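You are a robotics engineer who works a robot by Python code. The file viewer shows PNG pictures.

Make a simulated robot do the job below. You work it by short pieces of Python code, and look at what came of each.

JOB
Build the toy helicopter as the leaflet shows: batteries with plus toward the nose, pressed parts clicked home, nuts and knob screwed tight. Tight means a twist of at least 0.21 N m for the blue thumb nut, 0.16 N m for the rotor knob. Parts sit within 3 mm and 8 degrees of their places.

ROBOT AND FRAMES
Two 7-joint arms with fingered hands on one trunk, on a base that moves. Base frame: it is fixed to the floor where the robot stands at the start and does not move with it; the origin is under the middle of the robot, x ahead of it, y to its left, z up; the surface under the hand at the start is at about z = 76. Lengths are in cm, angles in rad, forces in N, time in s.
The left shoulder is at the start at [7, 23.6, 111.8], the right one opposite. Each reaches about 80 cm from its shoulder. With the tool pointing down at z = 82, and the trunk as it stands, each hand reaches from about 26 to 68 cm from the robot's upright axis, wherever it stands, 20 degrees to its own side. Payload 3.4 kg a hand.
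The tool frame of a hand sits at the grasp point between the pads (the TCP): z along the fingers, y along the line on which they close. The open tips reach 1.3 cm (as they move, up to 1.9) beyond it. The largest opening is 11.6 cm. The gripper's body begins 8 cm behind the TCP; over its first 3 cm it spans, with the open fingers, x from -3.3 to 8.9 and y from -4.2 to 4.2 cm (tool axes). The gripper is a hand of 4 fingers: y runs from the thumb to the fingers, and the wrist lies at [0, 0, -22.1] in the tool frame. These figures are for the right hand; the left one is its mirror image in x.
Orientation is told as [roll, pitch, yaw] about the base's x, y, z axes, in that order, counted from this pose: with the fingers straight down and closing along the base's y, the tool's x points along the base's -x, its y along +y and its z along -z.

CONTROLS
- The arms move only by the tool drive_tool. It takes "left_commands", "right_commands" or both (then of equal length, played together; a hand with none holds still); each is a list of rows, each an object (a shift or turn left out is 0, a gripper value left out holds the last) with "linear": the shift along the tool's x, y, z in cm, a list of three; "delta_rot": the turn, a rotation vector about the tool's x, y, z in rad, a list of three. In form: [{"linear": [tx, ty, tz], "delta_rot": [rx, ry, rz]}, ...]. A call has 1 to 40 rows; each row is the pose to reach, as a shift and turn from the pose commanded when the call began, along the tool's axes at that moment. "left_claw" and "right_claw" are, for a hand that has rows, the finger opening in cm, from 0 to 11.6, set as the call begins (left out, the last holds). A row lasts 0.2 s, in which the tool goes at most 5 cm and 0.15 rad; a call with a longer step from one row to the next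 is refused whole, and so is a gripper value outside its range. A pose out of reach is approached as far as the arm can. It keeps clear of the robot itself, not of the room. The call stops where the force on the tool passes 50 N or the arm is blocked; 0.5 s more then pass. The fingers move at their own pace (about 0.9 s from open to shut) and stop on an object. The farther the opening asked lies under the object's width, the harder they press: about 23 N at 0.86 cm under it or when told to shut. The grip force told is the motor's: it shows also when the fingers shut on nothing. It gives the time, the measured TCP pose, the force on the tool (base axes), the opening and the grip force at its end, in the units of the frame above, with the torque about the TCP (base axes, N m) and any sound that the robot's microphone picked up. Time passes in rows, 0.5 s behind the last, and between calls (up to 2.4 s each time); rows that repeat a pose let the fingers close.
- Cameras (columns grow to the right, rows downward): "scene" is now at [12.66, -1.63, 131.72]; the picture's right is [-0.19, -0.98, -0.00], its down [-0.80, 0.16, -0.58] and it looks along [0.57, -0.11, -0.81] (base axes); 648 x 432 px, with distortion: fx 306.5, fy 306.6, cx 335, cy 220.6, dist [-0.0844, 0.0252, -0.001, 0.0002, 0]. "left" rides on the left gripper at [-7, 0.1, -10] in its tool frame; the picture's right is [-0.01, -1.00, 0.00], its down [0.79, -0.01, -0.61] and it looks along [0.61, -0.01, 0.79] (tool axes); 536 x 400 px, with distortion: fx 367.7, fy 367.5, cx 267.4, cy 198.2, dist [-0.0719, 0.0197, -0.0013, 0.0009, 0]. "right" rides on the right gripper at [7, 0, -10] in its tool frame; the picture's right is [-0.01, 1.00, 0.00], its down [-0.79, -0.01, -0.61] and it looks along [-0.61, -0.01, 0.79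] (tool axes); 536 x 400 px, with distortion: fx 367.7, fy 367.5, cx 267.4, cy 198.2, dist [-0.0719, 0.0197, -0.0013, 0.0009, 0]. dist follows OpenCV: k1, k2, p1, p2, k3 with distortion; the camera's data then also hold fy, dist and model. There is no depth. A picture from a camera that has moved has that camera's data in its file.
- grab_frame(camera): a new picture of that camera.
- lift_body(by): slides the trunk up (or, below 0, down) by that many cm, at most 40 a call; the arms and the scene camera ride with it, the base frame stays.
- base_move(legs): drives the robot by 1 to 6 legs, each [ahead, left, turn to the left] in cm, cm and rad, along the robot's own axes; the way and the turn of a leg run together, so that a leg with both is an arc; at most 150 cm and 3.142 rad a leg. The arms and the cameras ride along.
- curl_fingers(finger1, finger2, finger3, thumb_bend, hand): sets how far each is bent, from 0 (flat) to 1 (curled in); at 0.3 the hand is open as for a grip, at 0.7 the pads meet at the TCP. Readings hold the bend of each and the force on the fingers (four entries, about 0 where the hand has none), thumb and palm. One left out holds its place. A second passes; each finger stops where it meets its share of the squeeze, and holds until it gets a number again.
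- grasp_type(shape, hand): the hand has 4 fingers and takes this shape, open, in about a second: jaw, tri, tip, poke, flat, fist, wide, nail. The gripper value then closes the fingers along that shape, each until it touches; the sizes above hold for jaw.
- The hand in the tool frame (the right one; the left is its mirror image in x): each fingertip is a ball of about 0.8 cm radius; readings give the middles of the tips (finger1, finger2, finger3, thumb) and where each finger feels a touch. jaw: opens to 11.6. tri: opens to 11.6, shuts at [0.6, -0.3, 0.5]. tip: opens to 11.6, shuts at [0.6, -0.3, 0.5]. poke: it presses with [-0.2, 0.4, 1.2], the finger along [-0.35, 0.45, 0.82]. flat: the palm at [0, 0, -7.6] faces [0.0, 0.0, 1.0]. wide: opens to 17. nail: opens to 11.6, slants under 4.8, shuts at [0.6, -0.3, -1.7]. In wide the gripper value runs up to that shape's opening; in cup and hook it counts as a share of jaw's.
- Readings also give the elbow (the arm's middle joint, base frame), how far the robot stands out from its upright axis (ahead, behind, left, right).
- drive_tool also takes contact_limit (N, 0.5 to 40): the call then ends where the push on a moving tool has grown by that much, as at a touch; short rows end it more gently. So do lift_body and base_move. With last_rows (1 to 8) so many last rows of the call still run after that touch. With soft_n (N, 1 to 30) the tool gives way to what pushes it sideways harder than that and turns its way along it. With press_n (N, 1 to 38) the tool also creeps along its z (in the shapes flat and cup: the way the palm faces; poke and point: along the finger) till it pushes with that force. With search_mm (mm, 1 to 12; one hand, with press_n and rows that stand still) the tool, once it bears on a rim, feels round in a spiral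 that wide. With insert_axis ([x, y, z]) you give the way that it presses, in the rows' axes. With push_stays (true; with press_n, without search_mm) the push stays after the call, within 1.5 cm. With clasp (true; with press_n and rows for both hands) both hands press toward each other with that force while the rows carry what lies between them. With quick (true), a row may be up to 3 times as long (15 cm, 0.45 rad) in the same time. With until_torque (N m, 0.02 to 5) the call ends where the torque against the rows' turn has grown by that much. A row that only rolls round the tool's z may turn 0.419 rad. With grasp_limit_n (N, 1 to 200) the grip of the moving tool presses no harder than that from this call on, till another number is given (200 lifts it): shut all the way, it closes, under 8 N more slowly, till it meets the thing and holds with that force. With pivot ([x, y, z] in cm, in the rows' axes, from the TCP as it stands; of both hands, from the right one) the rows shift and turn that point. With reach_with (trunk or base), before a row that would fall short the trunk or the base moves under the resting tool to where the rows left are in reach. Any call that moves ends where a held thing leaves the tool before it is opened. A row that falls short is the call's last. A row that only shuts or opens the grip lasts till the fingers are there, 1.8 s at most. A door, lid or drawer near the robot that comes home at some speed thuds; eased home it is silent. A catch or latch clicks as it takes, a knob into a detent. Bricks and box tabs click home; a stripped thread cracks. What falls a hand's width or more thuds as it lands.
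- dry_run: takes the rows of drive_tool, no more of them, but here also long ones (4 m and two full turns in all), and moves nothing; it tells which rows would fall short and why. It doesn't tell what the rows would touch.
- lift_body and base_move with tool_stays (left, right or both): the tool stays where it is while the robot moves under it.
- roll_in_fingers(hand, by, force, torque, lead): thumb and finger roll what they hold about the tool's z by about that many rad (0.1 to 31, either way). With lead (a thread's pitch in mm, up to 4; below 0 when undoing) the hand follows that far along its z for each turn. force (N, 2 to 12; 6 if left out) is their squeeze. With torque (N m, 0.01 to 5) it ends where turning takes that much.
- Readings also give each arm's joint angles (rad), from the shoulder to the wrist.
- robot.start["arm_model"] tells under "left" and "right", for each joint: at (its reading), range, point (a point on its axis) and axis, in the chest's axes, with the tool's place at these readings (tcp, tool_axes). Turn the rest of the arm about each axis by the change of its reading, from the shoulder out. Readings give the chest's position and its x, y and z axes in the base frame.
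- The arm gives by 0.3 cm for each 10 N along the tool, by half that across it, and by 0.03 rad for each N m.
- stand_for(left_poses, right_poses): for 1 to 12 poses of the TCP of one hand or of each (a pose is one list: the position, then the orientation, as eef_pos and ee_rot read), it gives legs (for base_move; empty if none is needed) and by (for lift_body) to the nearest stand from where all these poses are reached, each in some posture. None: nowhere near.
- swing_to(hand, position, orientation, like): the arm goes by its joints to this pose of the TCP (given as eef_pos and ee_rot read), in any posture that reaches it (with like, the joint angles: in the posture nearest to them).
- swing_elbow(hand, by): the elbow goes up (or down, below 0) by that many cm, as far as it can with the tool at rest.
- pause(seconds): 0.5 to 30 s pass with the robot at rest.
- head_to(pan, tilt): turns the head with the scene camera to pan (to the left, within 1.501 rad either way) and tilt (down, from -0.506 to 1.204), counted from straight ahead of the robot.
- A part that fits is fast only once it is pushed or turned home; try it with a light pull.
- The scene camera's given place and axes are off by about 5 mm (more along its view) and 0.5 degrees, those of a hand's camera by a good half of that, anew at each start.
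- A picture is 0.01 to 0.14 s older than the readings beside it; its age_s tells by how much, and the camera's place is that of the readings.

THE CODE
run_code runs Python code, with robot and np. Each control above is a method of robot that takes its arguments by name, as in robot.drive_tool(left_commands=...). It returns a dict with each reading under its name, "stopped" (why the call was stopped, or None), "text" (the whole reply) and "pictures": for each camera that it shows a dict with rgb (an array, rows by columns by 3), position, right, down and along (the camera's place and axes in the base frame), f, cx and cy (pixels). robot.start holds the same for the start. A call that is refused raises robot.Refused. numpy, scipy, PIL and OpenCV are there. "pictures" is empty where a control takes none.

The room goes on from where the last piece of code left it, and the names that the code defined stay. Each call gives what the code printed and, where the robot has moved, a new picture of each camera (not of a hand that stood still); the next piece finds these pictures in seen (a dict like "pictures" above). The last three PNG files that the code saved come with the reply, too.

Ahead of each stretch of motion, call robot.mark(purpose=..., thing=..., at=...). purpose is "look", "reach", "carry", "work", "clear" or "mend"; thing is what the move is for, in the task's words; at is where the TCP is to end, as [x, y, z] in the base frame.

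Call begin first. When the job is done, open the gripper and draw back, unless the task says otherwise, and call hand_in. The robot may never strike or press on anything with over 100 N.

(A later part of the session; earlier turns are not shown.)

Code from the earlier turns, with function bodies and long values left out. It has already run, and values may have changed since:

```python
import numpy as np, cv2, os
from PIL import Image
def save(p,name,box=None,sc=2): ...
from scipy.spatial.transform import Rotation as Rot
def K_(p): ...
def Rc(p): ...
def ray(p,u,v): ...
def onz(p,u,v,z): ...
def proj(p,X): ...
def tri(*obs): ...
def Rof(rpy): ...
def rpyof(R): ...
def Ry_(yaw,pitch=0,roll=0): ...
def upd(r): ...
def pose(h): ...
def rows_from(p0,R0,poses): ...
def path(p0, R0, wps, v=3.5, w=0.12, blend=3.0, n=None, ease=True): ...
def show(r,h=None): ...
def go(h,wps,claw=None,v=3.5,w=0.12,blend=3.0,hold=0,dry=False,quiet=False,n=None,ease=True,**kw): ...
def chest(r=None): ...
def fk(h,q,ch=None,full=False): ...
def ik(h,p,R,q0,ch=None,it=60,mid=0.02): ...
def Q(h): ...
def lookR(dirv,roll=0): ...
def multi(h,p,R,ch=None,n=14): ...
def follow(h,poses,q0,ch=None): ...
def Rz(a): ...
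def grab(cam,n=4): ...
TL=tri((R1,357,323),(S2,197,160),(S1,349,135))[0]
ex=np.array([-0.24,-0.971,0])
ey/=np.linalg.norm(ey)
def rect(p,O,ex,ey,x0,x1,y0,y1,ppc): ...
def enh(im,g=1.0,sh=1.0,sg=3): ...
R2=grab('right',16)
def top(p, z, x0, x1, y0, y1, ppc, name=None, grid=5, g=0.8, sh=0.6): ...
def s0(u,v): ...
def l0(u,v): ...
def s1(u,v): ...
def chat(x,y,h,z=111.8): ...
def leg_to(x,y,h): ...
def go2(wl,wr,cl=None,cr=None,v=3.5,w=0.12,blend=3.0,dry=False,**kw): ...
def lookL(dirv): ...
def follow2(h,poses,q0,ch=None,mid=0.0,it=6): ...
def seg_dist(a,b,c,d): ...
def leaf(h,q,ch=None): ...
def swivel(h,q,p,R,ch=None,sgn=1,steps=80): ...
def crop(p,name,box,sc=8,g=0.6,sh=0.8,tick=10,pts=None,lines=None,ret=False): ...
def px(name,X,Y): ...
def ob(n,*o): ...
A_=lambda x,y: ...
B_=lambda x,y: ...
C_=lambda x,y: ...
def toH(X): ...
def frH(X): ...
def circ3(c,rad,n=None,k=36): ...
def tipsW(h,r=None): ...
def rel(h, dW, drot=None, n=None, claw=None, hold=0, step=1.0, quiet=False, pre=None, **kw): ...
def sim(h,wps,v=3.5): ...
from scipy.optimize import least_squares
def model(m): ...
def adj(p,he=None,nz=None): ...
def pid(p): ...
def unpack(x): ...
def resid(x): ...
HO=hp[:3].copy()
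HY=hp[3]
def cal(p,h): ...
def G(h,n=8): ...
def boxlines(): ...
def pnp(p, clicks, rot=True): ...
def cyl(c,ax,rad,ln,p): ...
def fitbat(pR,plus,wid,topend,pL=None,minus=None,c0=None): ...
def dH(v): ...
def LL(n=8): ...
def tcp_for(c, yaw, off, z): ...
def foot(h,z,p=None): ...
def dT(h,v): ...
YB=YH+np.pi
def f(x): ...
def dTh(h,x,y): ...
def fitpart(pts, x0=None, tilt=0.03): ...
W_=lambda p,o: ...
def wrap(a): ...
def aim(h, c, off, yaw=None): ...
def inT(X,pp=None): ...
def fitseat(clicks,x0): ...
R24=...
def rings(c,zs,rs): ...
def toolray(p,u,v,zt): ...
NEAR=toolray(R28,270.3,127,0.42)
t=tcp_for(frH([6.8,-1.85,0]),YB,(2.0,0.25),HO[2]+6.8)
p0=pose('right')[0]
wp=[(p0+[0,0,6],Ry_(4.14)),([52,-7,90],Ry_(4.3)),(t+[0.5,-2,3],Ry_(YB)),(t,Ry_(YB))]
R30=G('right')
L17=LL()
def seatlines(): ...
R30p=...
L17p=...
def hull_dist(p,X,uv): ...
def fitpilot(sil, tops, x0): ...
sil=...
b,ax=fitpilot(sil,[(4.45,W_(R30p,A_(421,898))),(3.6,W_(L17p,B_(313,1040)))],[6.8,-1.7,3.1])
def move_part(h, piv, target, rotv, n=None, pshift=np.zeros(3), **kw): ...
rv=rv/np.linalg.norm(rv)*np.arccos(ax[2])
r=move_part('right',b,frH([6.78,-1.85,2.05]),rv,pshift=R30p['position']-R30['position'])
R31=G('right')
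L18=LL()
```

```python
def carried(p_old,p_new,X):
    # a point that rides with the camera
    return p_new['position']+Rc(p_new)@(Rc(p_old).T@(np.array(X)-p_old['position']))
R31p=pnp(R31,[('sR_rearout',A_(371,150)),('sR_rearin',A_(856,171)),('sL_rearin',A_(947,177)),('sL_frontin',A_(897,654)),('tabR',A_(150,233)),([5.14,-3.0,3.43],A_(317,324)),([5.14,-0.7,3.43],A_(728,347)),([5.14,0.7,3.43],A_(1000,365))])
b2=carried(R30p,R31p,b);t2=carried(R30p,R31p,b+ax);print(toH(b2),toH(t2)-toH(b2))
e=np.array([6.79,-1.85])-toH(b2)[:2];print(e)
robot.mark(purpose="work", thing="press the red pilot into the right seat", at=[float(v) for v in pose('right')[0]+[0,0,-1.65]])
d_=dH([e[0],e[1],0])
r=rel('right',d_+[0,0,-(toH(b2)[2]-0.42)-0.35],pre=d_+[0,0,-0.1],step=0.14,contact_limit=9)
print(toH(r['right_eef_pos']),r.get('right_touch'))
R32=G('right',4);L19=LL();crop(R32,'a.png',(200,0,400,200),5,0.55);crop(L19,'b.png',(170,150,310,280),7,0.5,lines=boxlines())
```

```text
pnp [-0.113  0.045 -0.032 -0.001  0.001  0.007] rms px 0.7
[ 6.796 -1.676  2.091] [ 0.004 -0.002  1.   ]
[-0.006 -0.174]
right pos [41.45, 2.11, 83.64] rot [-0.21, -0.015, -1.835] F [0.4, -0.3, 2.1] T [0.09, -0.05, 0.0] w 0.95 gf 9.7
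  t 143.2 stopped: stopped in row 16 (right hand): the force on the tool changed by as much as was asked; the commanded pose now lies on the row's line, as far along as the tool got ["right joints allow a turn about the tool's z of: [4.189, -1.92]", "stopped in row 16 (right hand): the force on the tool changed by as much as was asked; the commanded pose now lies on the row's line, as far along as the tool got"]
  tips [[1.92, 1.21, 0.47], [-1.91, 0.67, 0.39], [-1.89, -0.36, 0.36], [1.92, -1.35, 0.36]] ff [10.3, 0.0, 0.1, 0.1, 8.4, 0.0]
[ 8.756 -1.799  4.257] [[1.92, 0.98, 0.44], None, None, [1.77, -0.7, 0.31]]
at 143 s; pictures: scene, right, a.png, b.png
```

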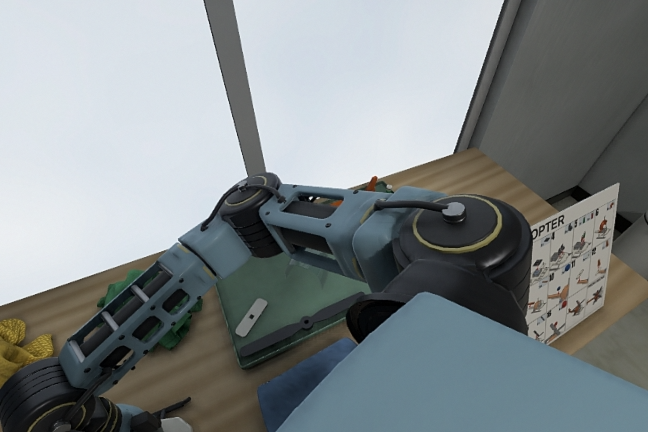

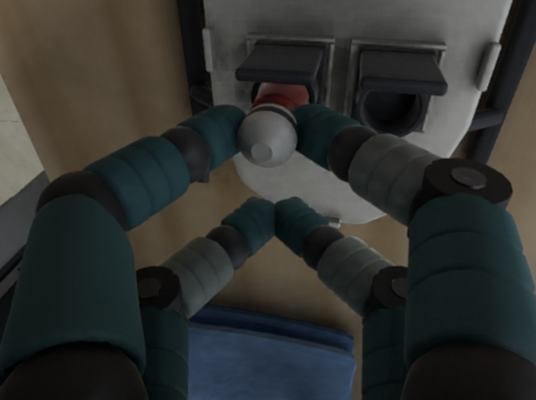

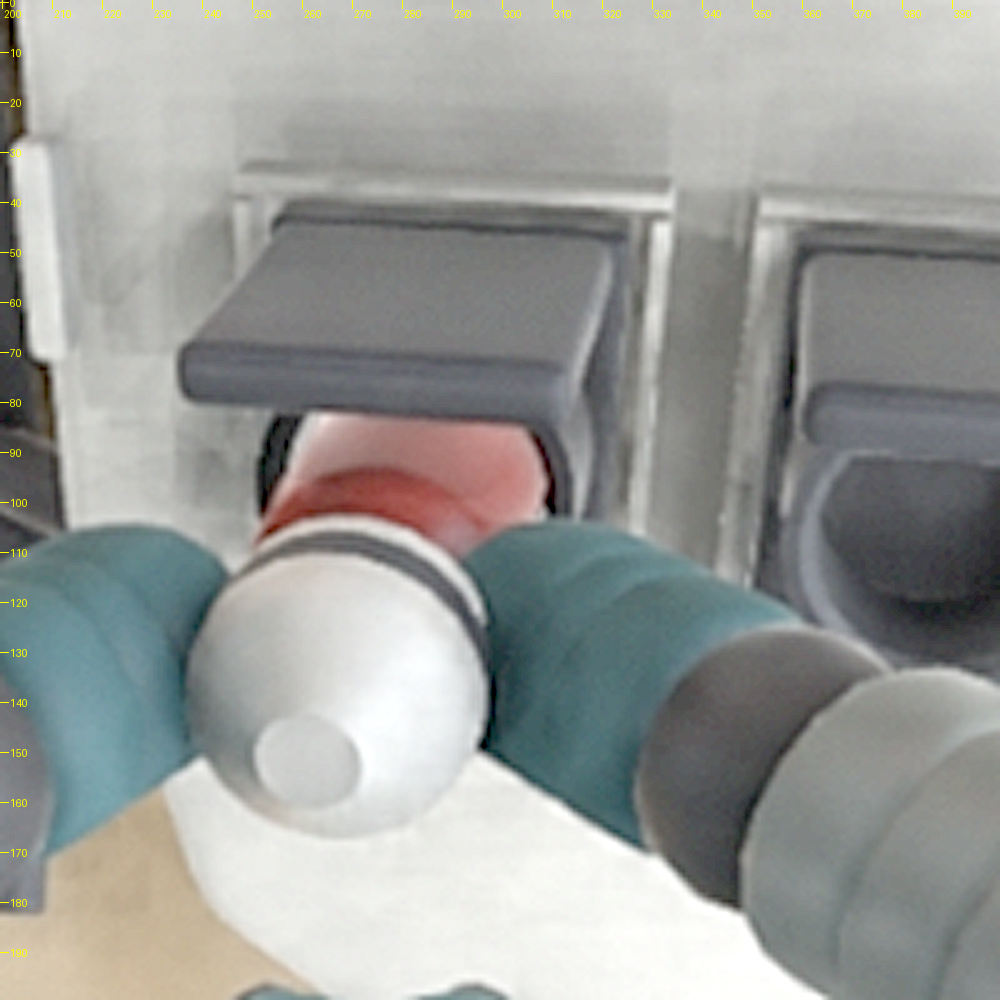

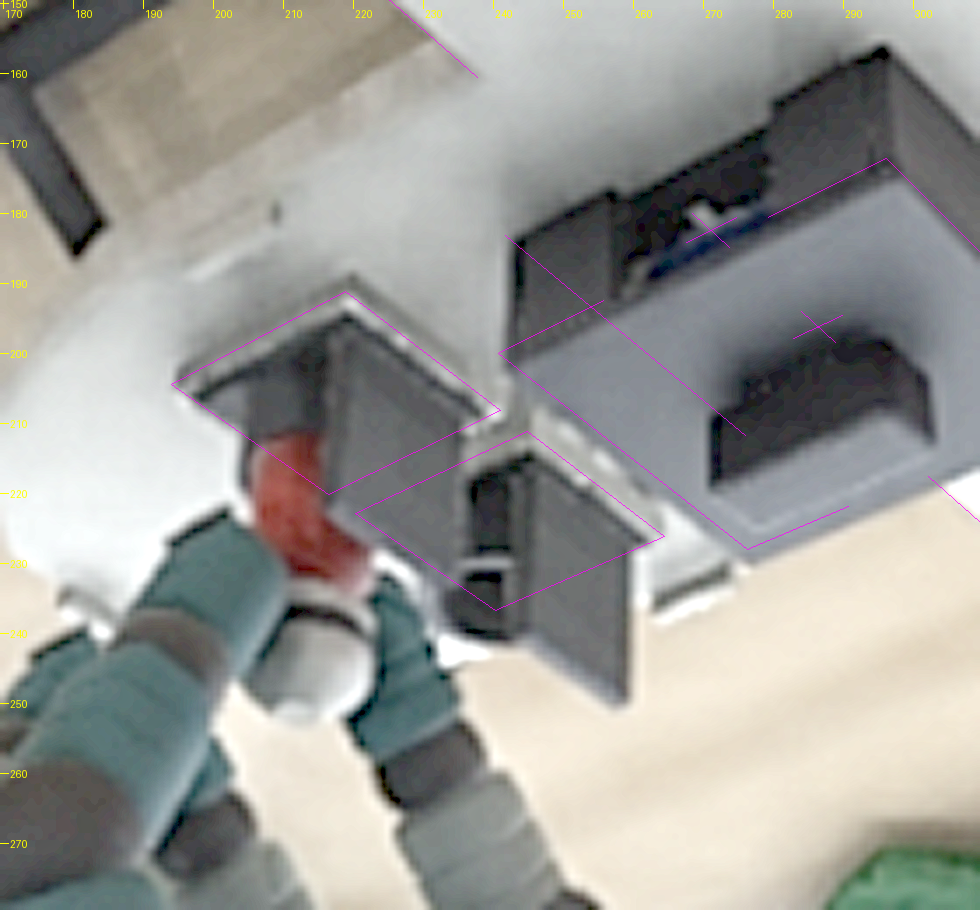

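```python
r=rel('right',[0,0,-0.85],step=0.14,contact_limit=16)
print(toH(r['right_eef_pos']),r.get('right_touch'))
R32=G('right',4);L19=LL();crop(R32,'a.png',(200,0,400,200),5,0.55);crop(L19,'b.png',(170,150,310,280),7,0.5,lines=boxlines()+[circ3(frH([6.8,-1.85,4.87]),.3)])
```

```text
right pos [41.76, 2.02, 83.08] rot [-0.209, -0.012, -1.838] F [3.6, -2.2, 14.0] T [0.21, -0.24, -0.06] w 1.06 gf 10.1
  t 144.9 stopped: None ["right joints allow a turn about the tool's z of: [4.538, -1.92]"]
  tips [[1.88, 0.97, 0.12], [-1.91, 0.67, 0.39], [-1.89, -0.36, 0.36], [1.92, -1.35, 0.36]] ff [18.6, 0.0, 0.0, 0.0, 9.3, 0.0]
[ 8.761 -1.476  3.697] [[1.91, 0.66, 0.41], None, None, [1.82, -1.09, -0.11]]
at 145 s; pictures: scene, right, a.png, b.png
```

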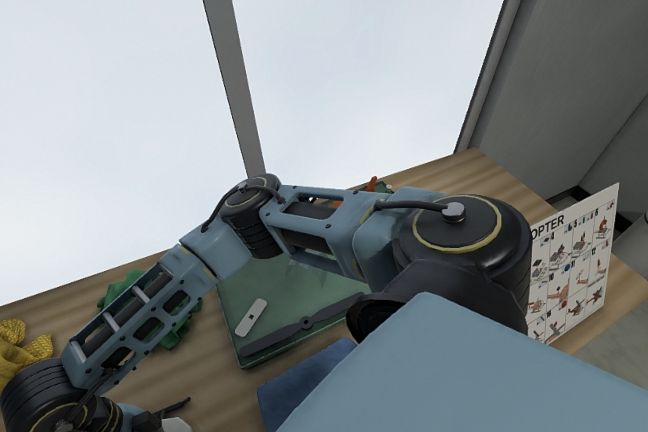

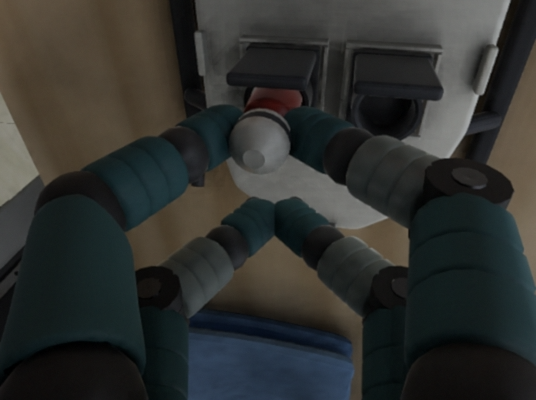

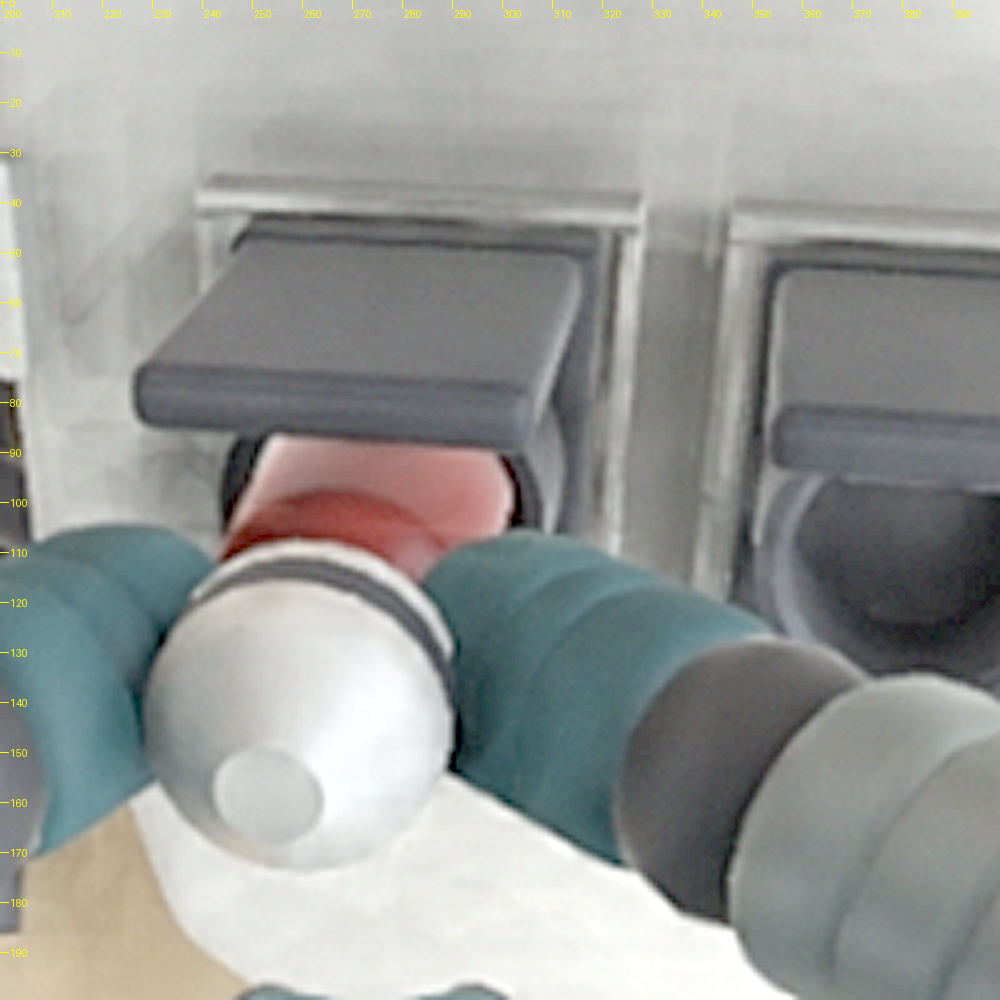

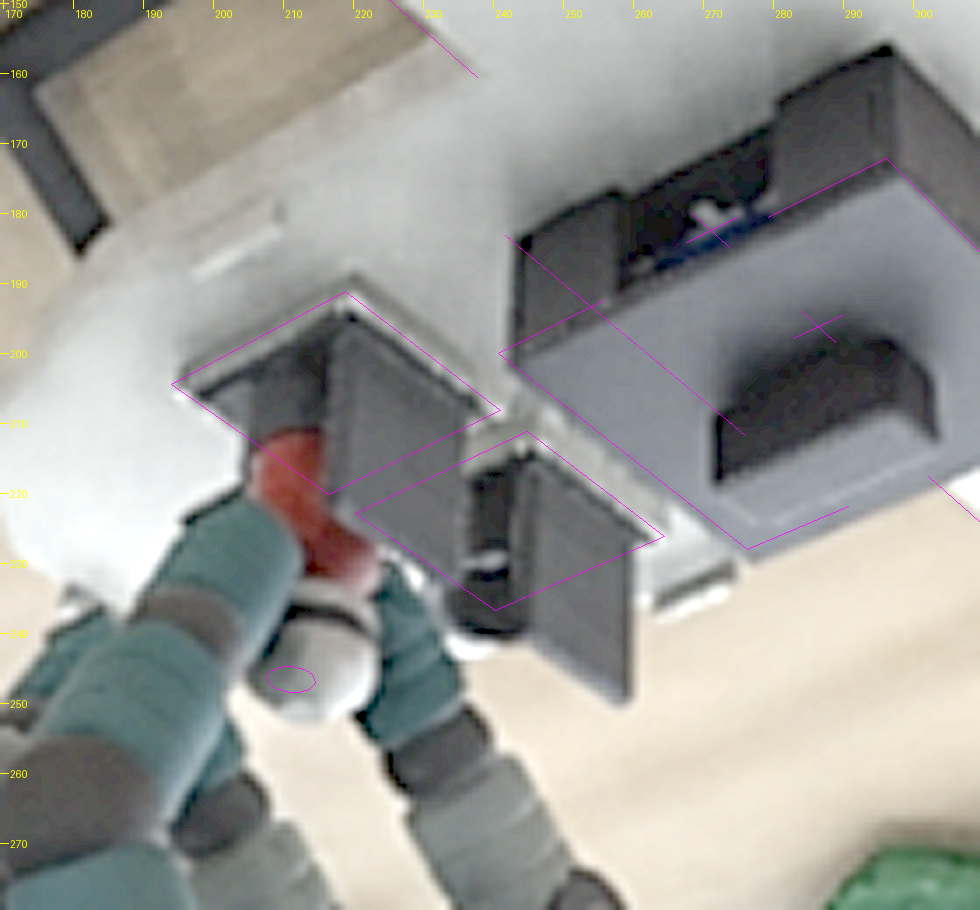

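```python
def socklines(y): return [(circ3(frH([6.79,y,0.42]),0.87),(255,0,0,160)),(circ3(frH([6.79,y,0.8]),0.87),(0,255,0,160)),(circ3(frH([6.79,y,1.55]),1.13),(255,0,255,160))]
crop(R30p,'a.png',(330,35,410,110),14,0.35,sh=1.5);crop(R30p,'b.png',(330,35,410,110),14,0.35,sh=1.5,lines=socklines(1.85))
crop(R24,'c.png',(260,35,340,115),13,0.35,sh=1.5,lines=[(circ3([*onz(R24,304,78.5,78.0)[:2],z],0.87),c_) for z,c_ in ((76.87,(255,0,0,160)),(77.25,(0,255,0,160)))])
```

```text
at 145 s; pictures: a.png, b.png, c.png
```

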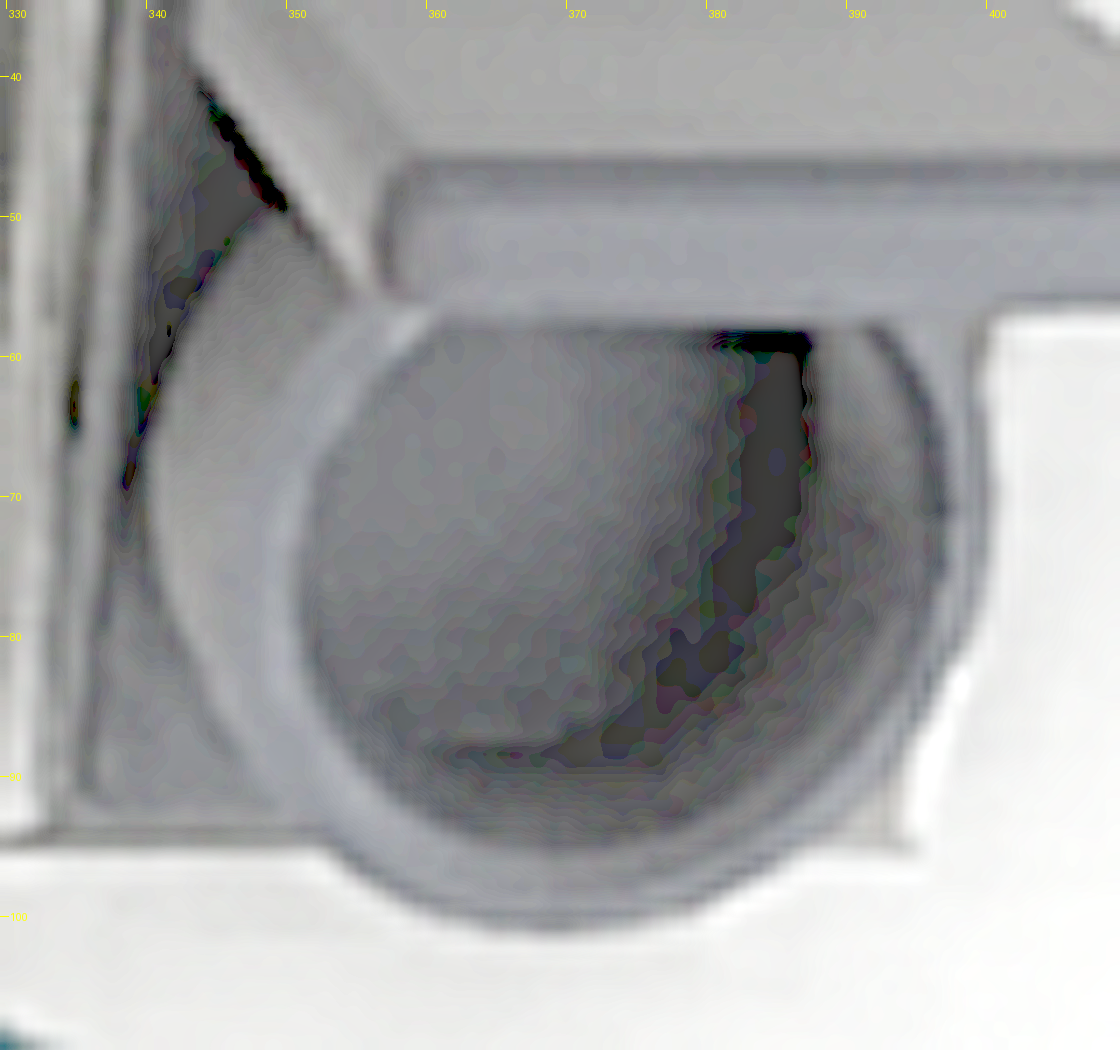

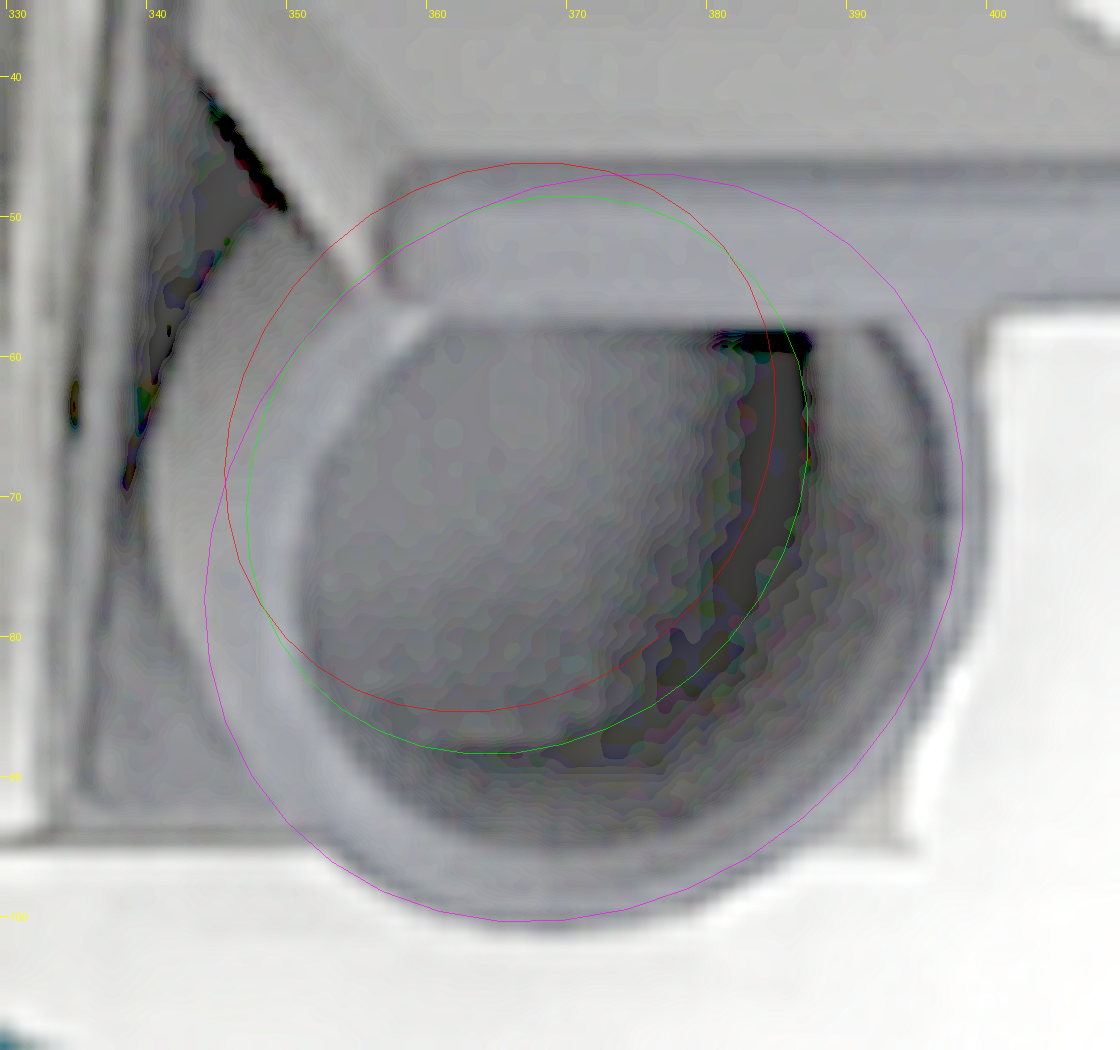

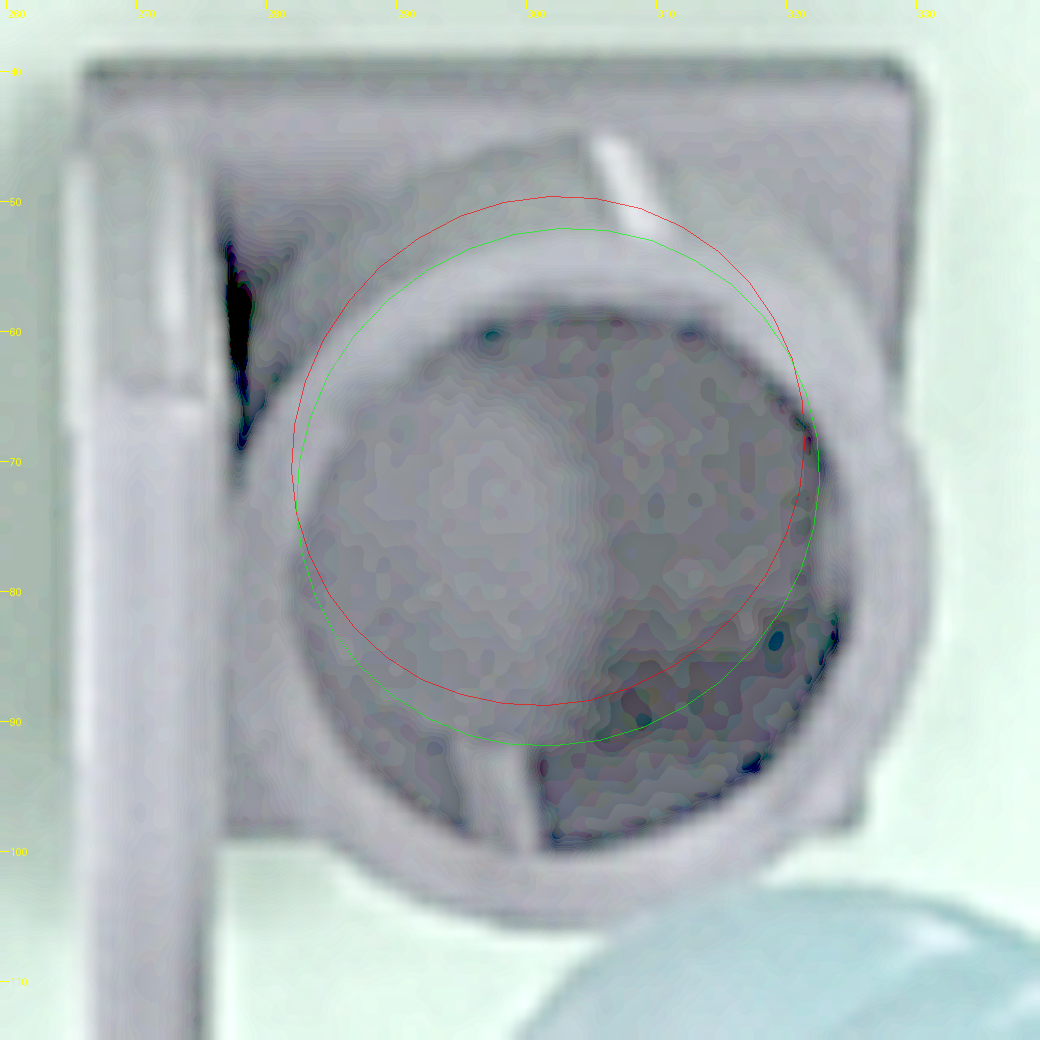

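```python
t=tcp_for(frH([6.79,-1.85,0]),YB,NEAR[:2],HO[2]+7.0)
p0,R0_=pose('right')
r=go('right',[(p0+[-0.1,0,0.5],R0_),(p0+[-0.3,0,2.0],R0_),(t,Ry_(YB))],claw=2.6,v=0.9,w=0.07,blend=1)
R33=G('right');L20=LL();crop(R33,'a.png',(190,0,410,200),6,0.55,lines=boxlines()+seatlines()+foot('right',HO[2]+5.2));crop(L20,'b.png',(170,150,310,280),9,0.5,lines=boxlines())
```

```text
right pos [41.25, 2.23, 85.76] rot [-0.01, -0.013, -1.841] F [0.0, -0.1, -0.8] T [-0.01, 0.02, 0.03] w 2.52 gf 0.1
  t 146.7 stopped: None ["right joints allow a turn about the tool's z of: [4.189, -2.094]"]
at 147 s; pictures: scene, right, a.png, b.png
```

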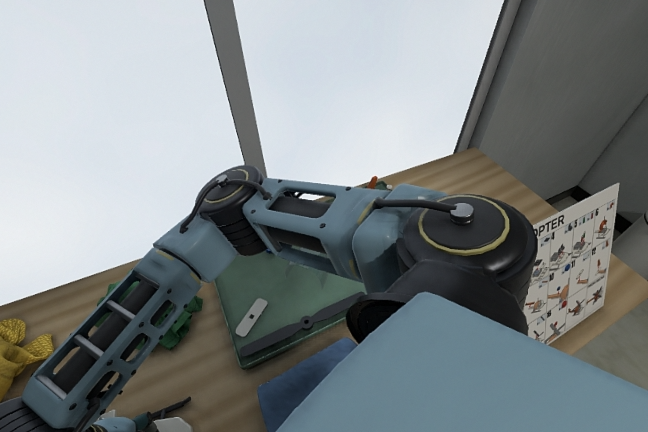

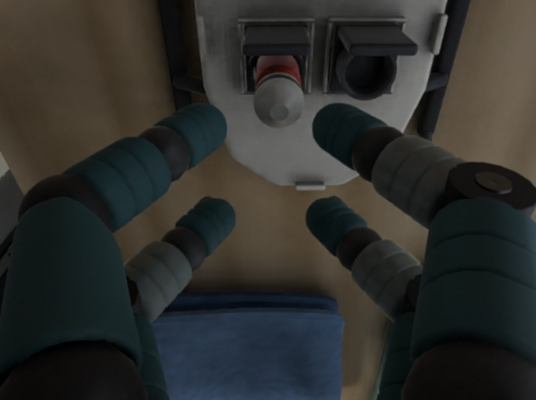

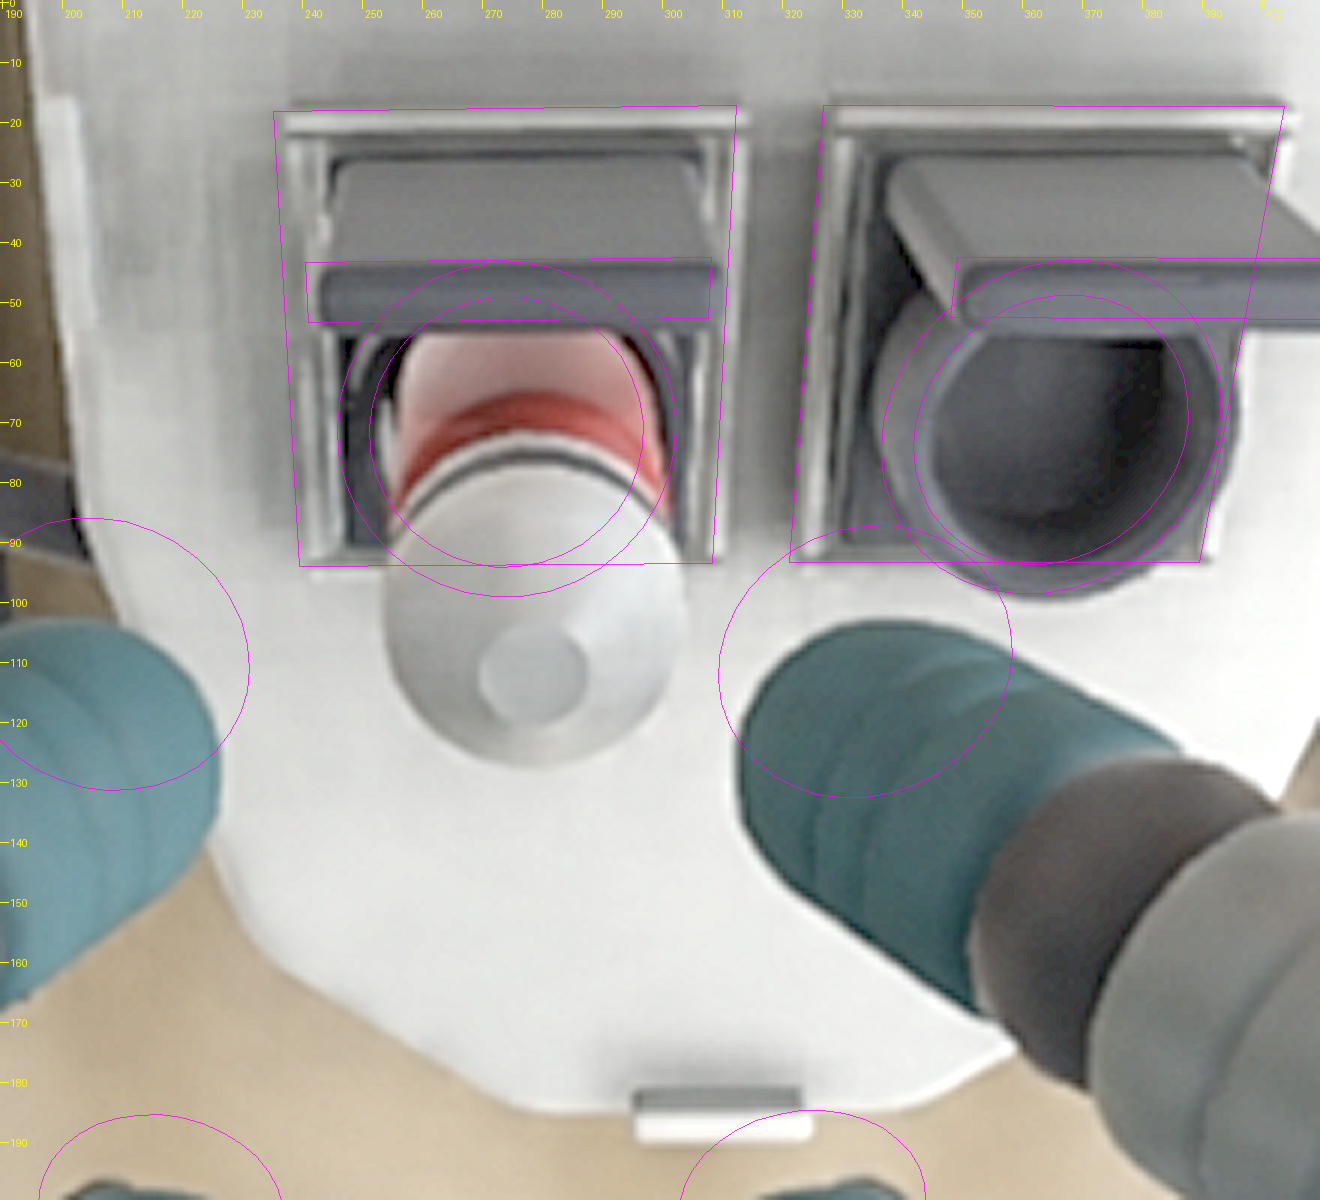

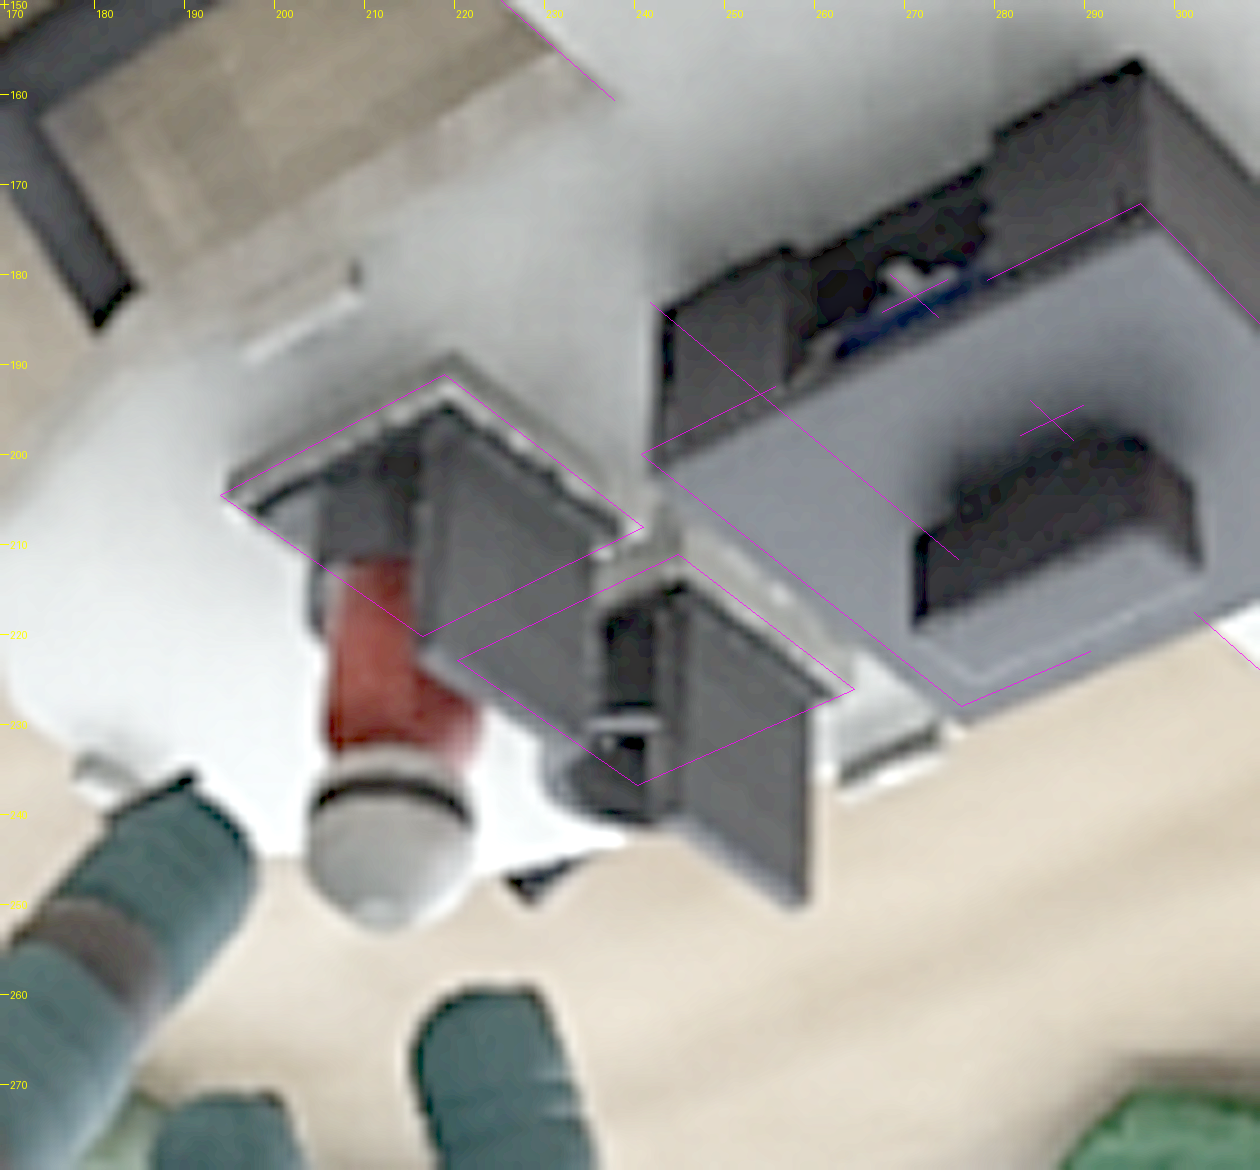

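```python
R33p=pnp(R33,[('sR_rearout',A_(285,117)),('sR_rearin',A_(749,112)),('sL_rearin',A_(832,110)),('sL_rearout',A_(1298,112)),('sL_frontout',A_(1215,570)),('sR_frontout',A_(309,576)),('tabN',A_(724,1126)),([5.14,-3.0,3.43],A_(319,267)),([5.14,-0.7,3.43],A_(722,263))])
L20p=pnp(L20,[('box_bot_rearR',B_(1136,56)),('box_bot_frontR',B_(660,312)),([2.89,2.63,2.2],B_(963,726)),([2.89,-2.63,2.2],B_(652,473)),([4.93,-3.41,0],B_(454,349)),([8.16,-3.41,0],B_(226,476)),([5.31,3.0,3.43],B_(797,908))])
X,e=tri(W_(R33p,A_(533,676)),W_(L20p,B_(384,910)));print(toH(X),e)
# head band in both states: tray and seat
print('from the right camera alone, on the axis:',[(z,toH(onz(*W_(R33p,A_(533,676)),HO[2]+z))[:2]) for z in (4.9,5.1,5.3)])
crop(R33p,'a.png',(330,35,410,110),14,0.35,sh=1.0,lines=[(circ3(frH([6.79,1.87,z]),0.96),c_) for z,c_ in ((0.42,(255,0,0,160)),(0.8,(0,255,0,160)),(1.55,(255,0,255,160)))])
Image.fromarray(enh(rect(R2,TL,ex,ey,35.5,41.5,5,11.5,160),0.7,1.0,9)).save('b.png')
```

```text
pnp [-0.05   0.033 -0.049  0.001  0.001 -0.001] rms px 0.34
pnp [-0.197  0.031  0.05   0.    -0.     0.003] rms px 0.5
[ 6.796 -1.791  5.233] [0.03, 0.03]
from the right camera alone, on the axis: [(4.9, array([ 6.975, -1.799])), (5.1, array([ 6.884, -1.803])), (5.3, array([ 6.792, -1.806]))]
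at 147 s; pictures: a.png, b.png
```

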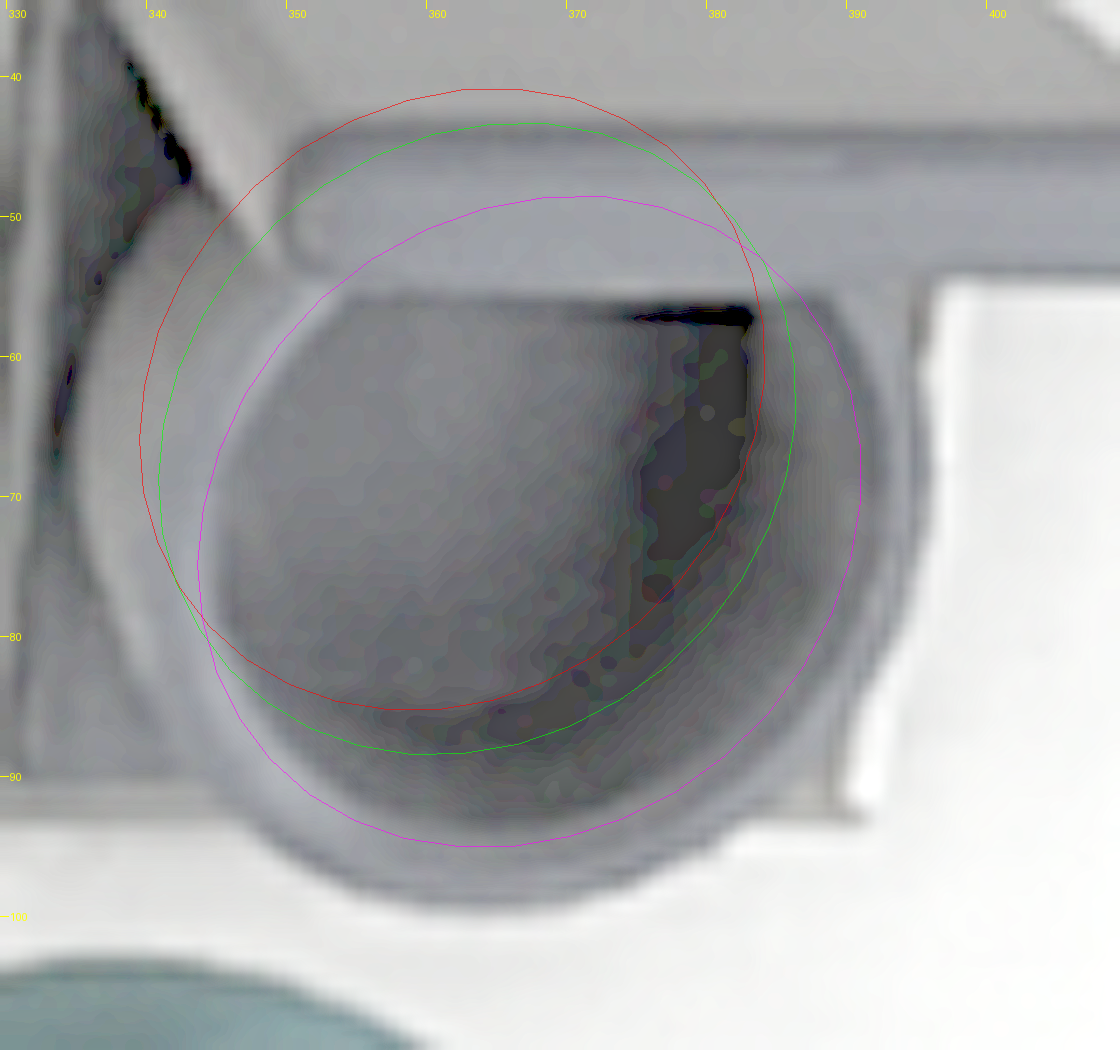

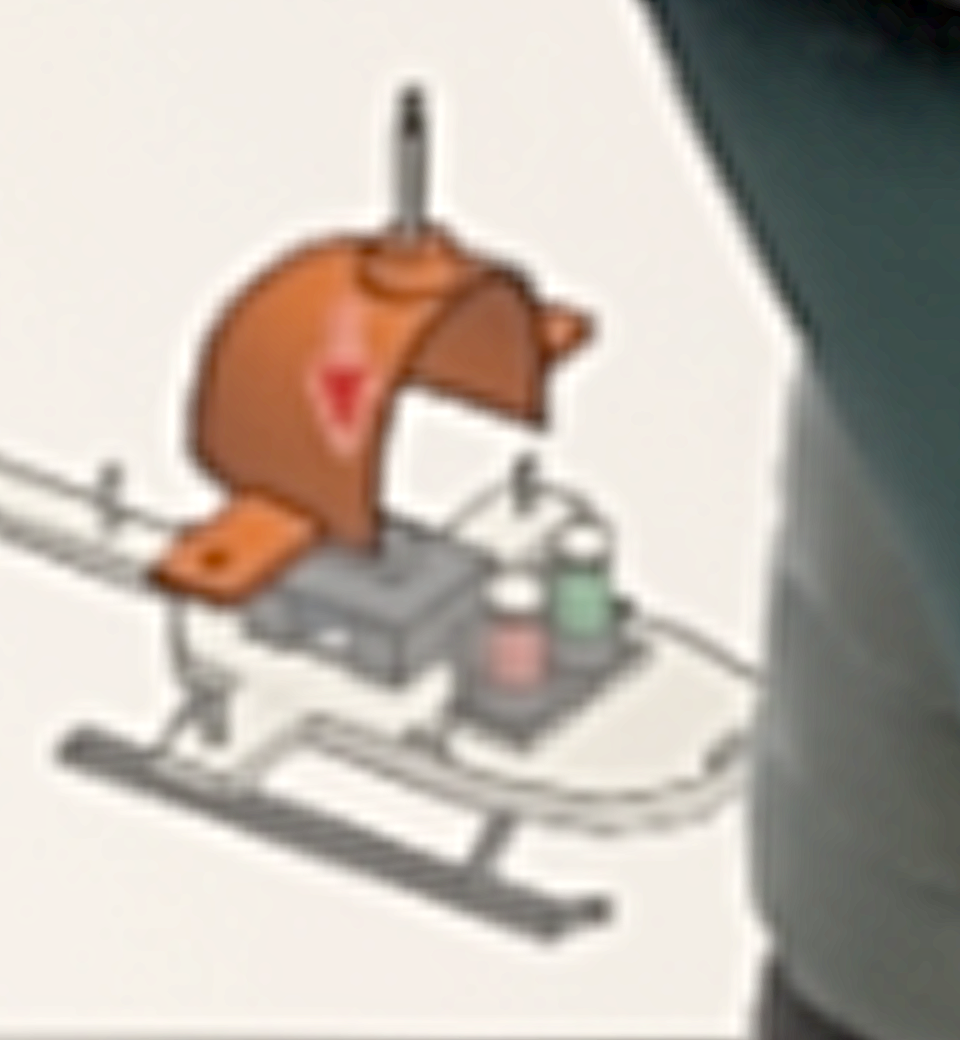

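```python
Xr=X-(R33p['position']-R33['position'])
d_,_=aim('right',Xr,NEAR[:2])
r=rel('right',d_+[0,0,0.25],n=1,hold=3,claw=0.0,quiet=True)
r=rel('right',[0,0,-1.3],step=0.14,contact_limit=16)
print(toH(r['right_eef_pos']),r.get('right_touch'))
L21=LL();crop(L21,'b.png',(170,150,310,280),7,0.5,lines=boxlines()+[circ3(frH([6.8,-1.85,4.87]),.3)])
```

```text
aim [ 0.258 -0.234  0.   ] 0
right pos [41.41, 1.96, 85.89] rot [-0.004, 0.002, -1.839] F [-2.0, 0.0, 3.6] T [0.1, 0.0, 0.01] w 0.0 gf 5.5
  t 151.2 stopped: stopped in row 10 (right hand): the force on the tool changed by as much as was asked; the commanded pose now lies on the row's line, as far along as the tool got ["right joints allow a turn about the tool's z of: [4.189, -2.094]", "stopped in row 10 (right hand): the force on the tool changed by as much as was asked; the commanded pose now lies on the row's line, as far along as the tool got"]
  tips [[1.87, 0.62, 0.52], [-1.95, 0.65, 0.51], [-1.88, -0.49, 0.44], [1.95, -0.32, 0.37]] ff [0.0, 0.0, 0.0, 0.1, 0.0, 0.0]
[ 8.912 -1.798  6.507] None
at 151 s; pictures: scene, right, b.png
```

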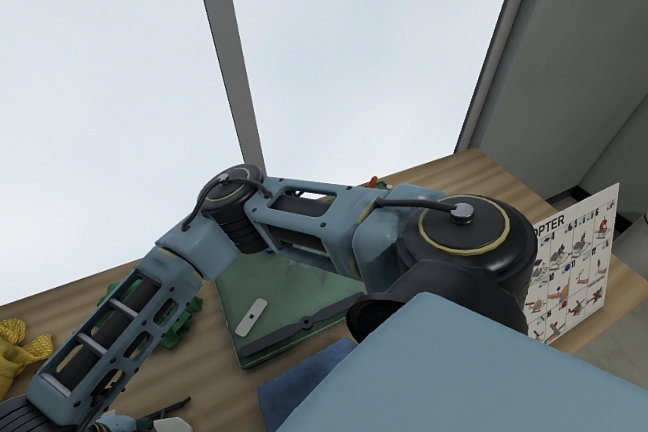

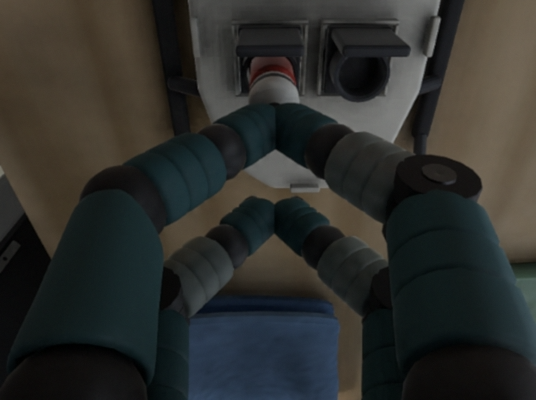

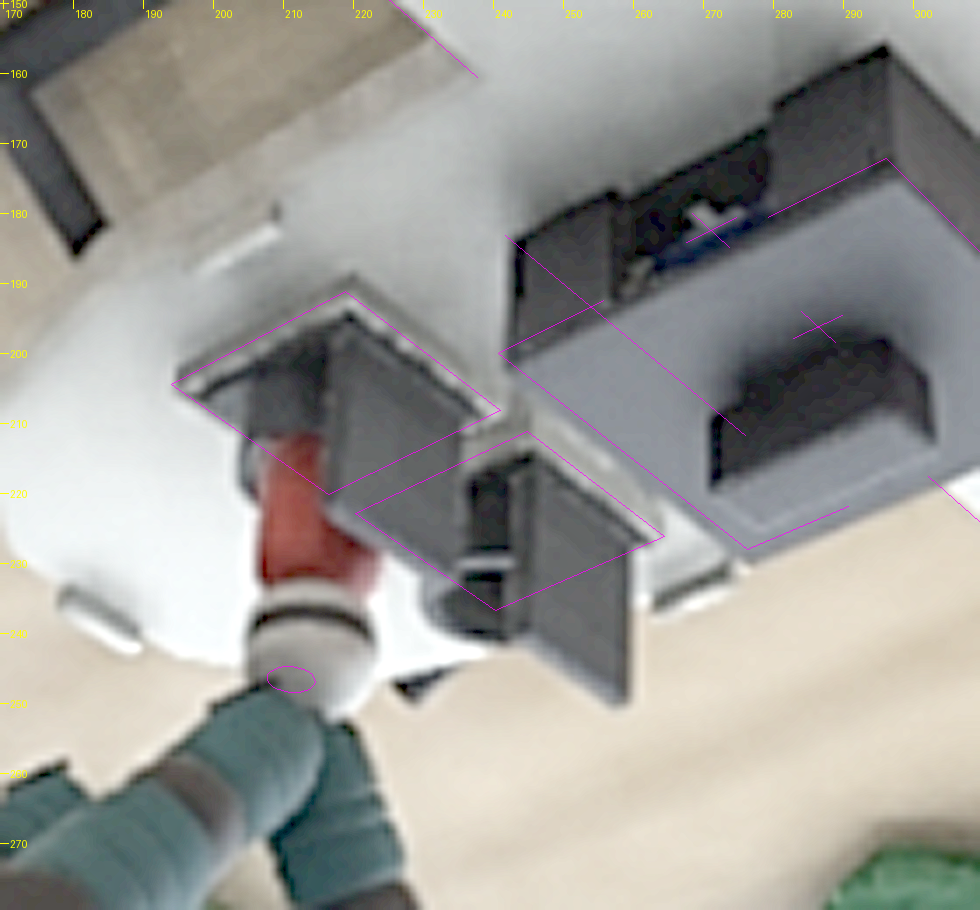

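```python
r=rel('right',[0,0,0],n=1,hold=7,press_n=24)
print(toH(r['right_eef_pos']),r.get('right_touch'))
L21=LL();R34=G('right',4);crop(L21,'b.png',(170,150,310,280),7,0.5,lines=boxlines()+[circ3(frH([6.8,-1.85,4.87]),.3)]);crop(R34,'a.png',(200,0,400,200),5,0.55)
```

```text
right pos [41.5, 1.98, 85.84] rot [-0.002, 0.003, -1.835] F [-2.5, -0.6, 24.3] T [0.46, -0.15, 0.02] w 0.0 gf 5.6
  t 152.9 stopped: None ["right joints allow a turn about the tool's z of: [4.363, -2.094]"]
  tips [[1.86, 0.56, 0.42], [-1.95, 0.65, 0.51], [-1.88, -0.49, 0.44], [1.95, -0.32, 0.37]] ff [14.5, 0.1, 0.0, 0.0, 17.1, 0.0]
[ 8.868 -1.716  6.457] [[2.11, 0.57, 1.24], None, None, [2.08, -0.29, 1.2]]
at 153 s; pictures: scene, b.png, a.png
```

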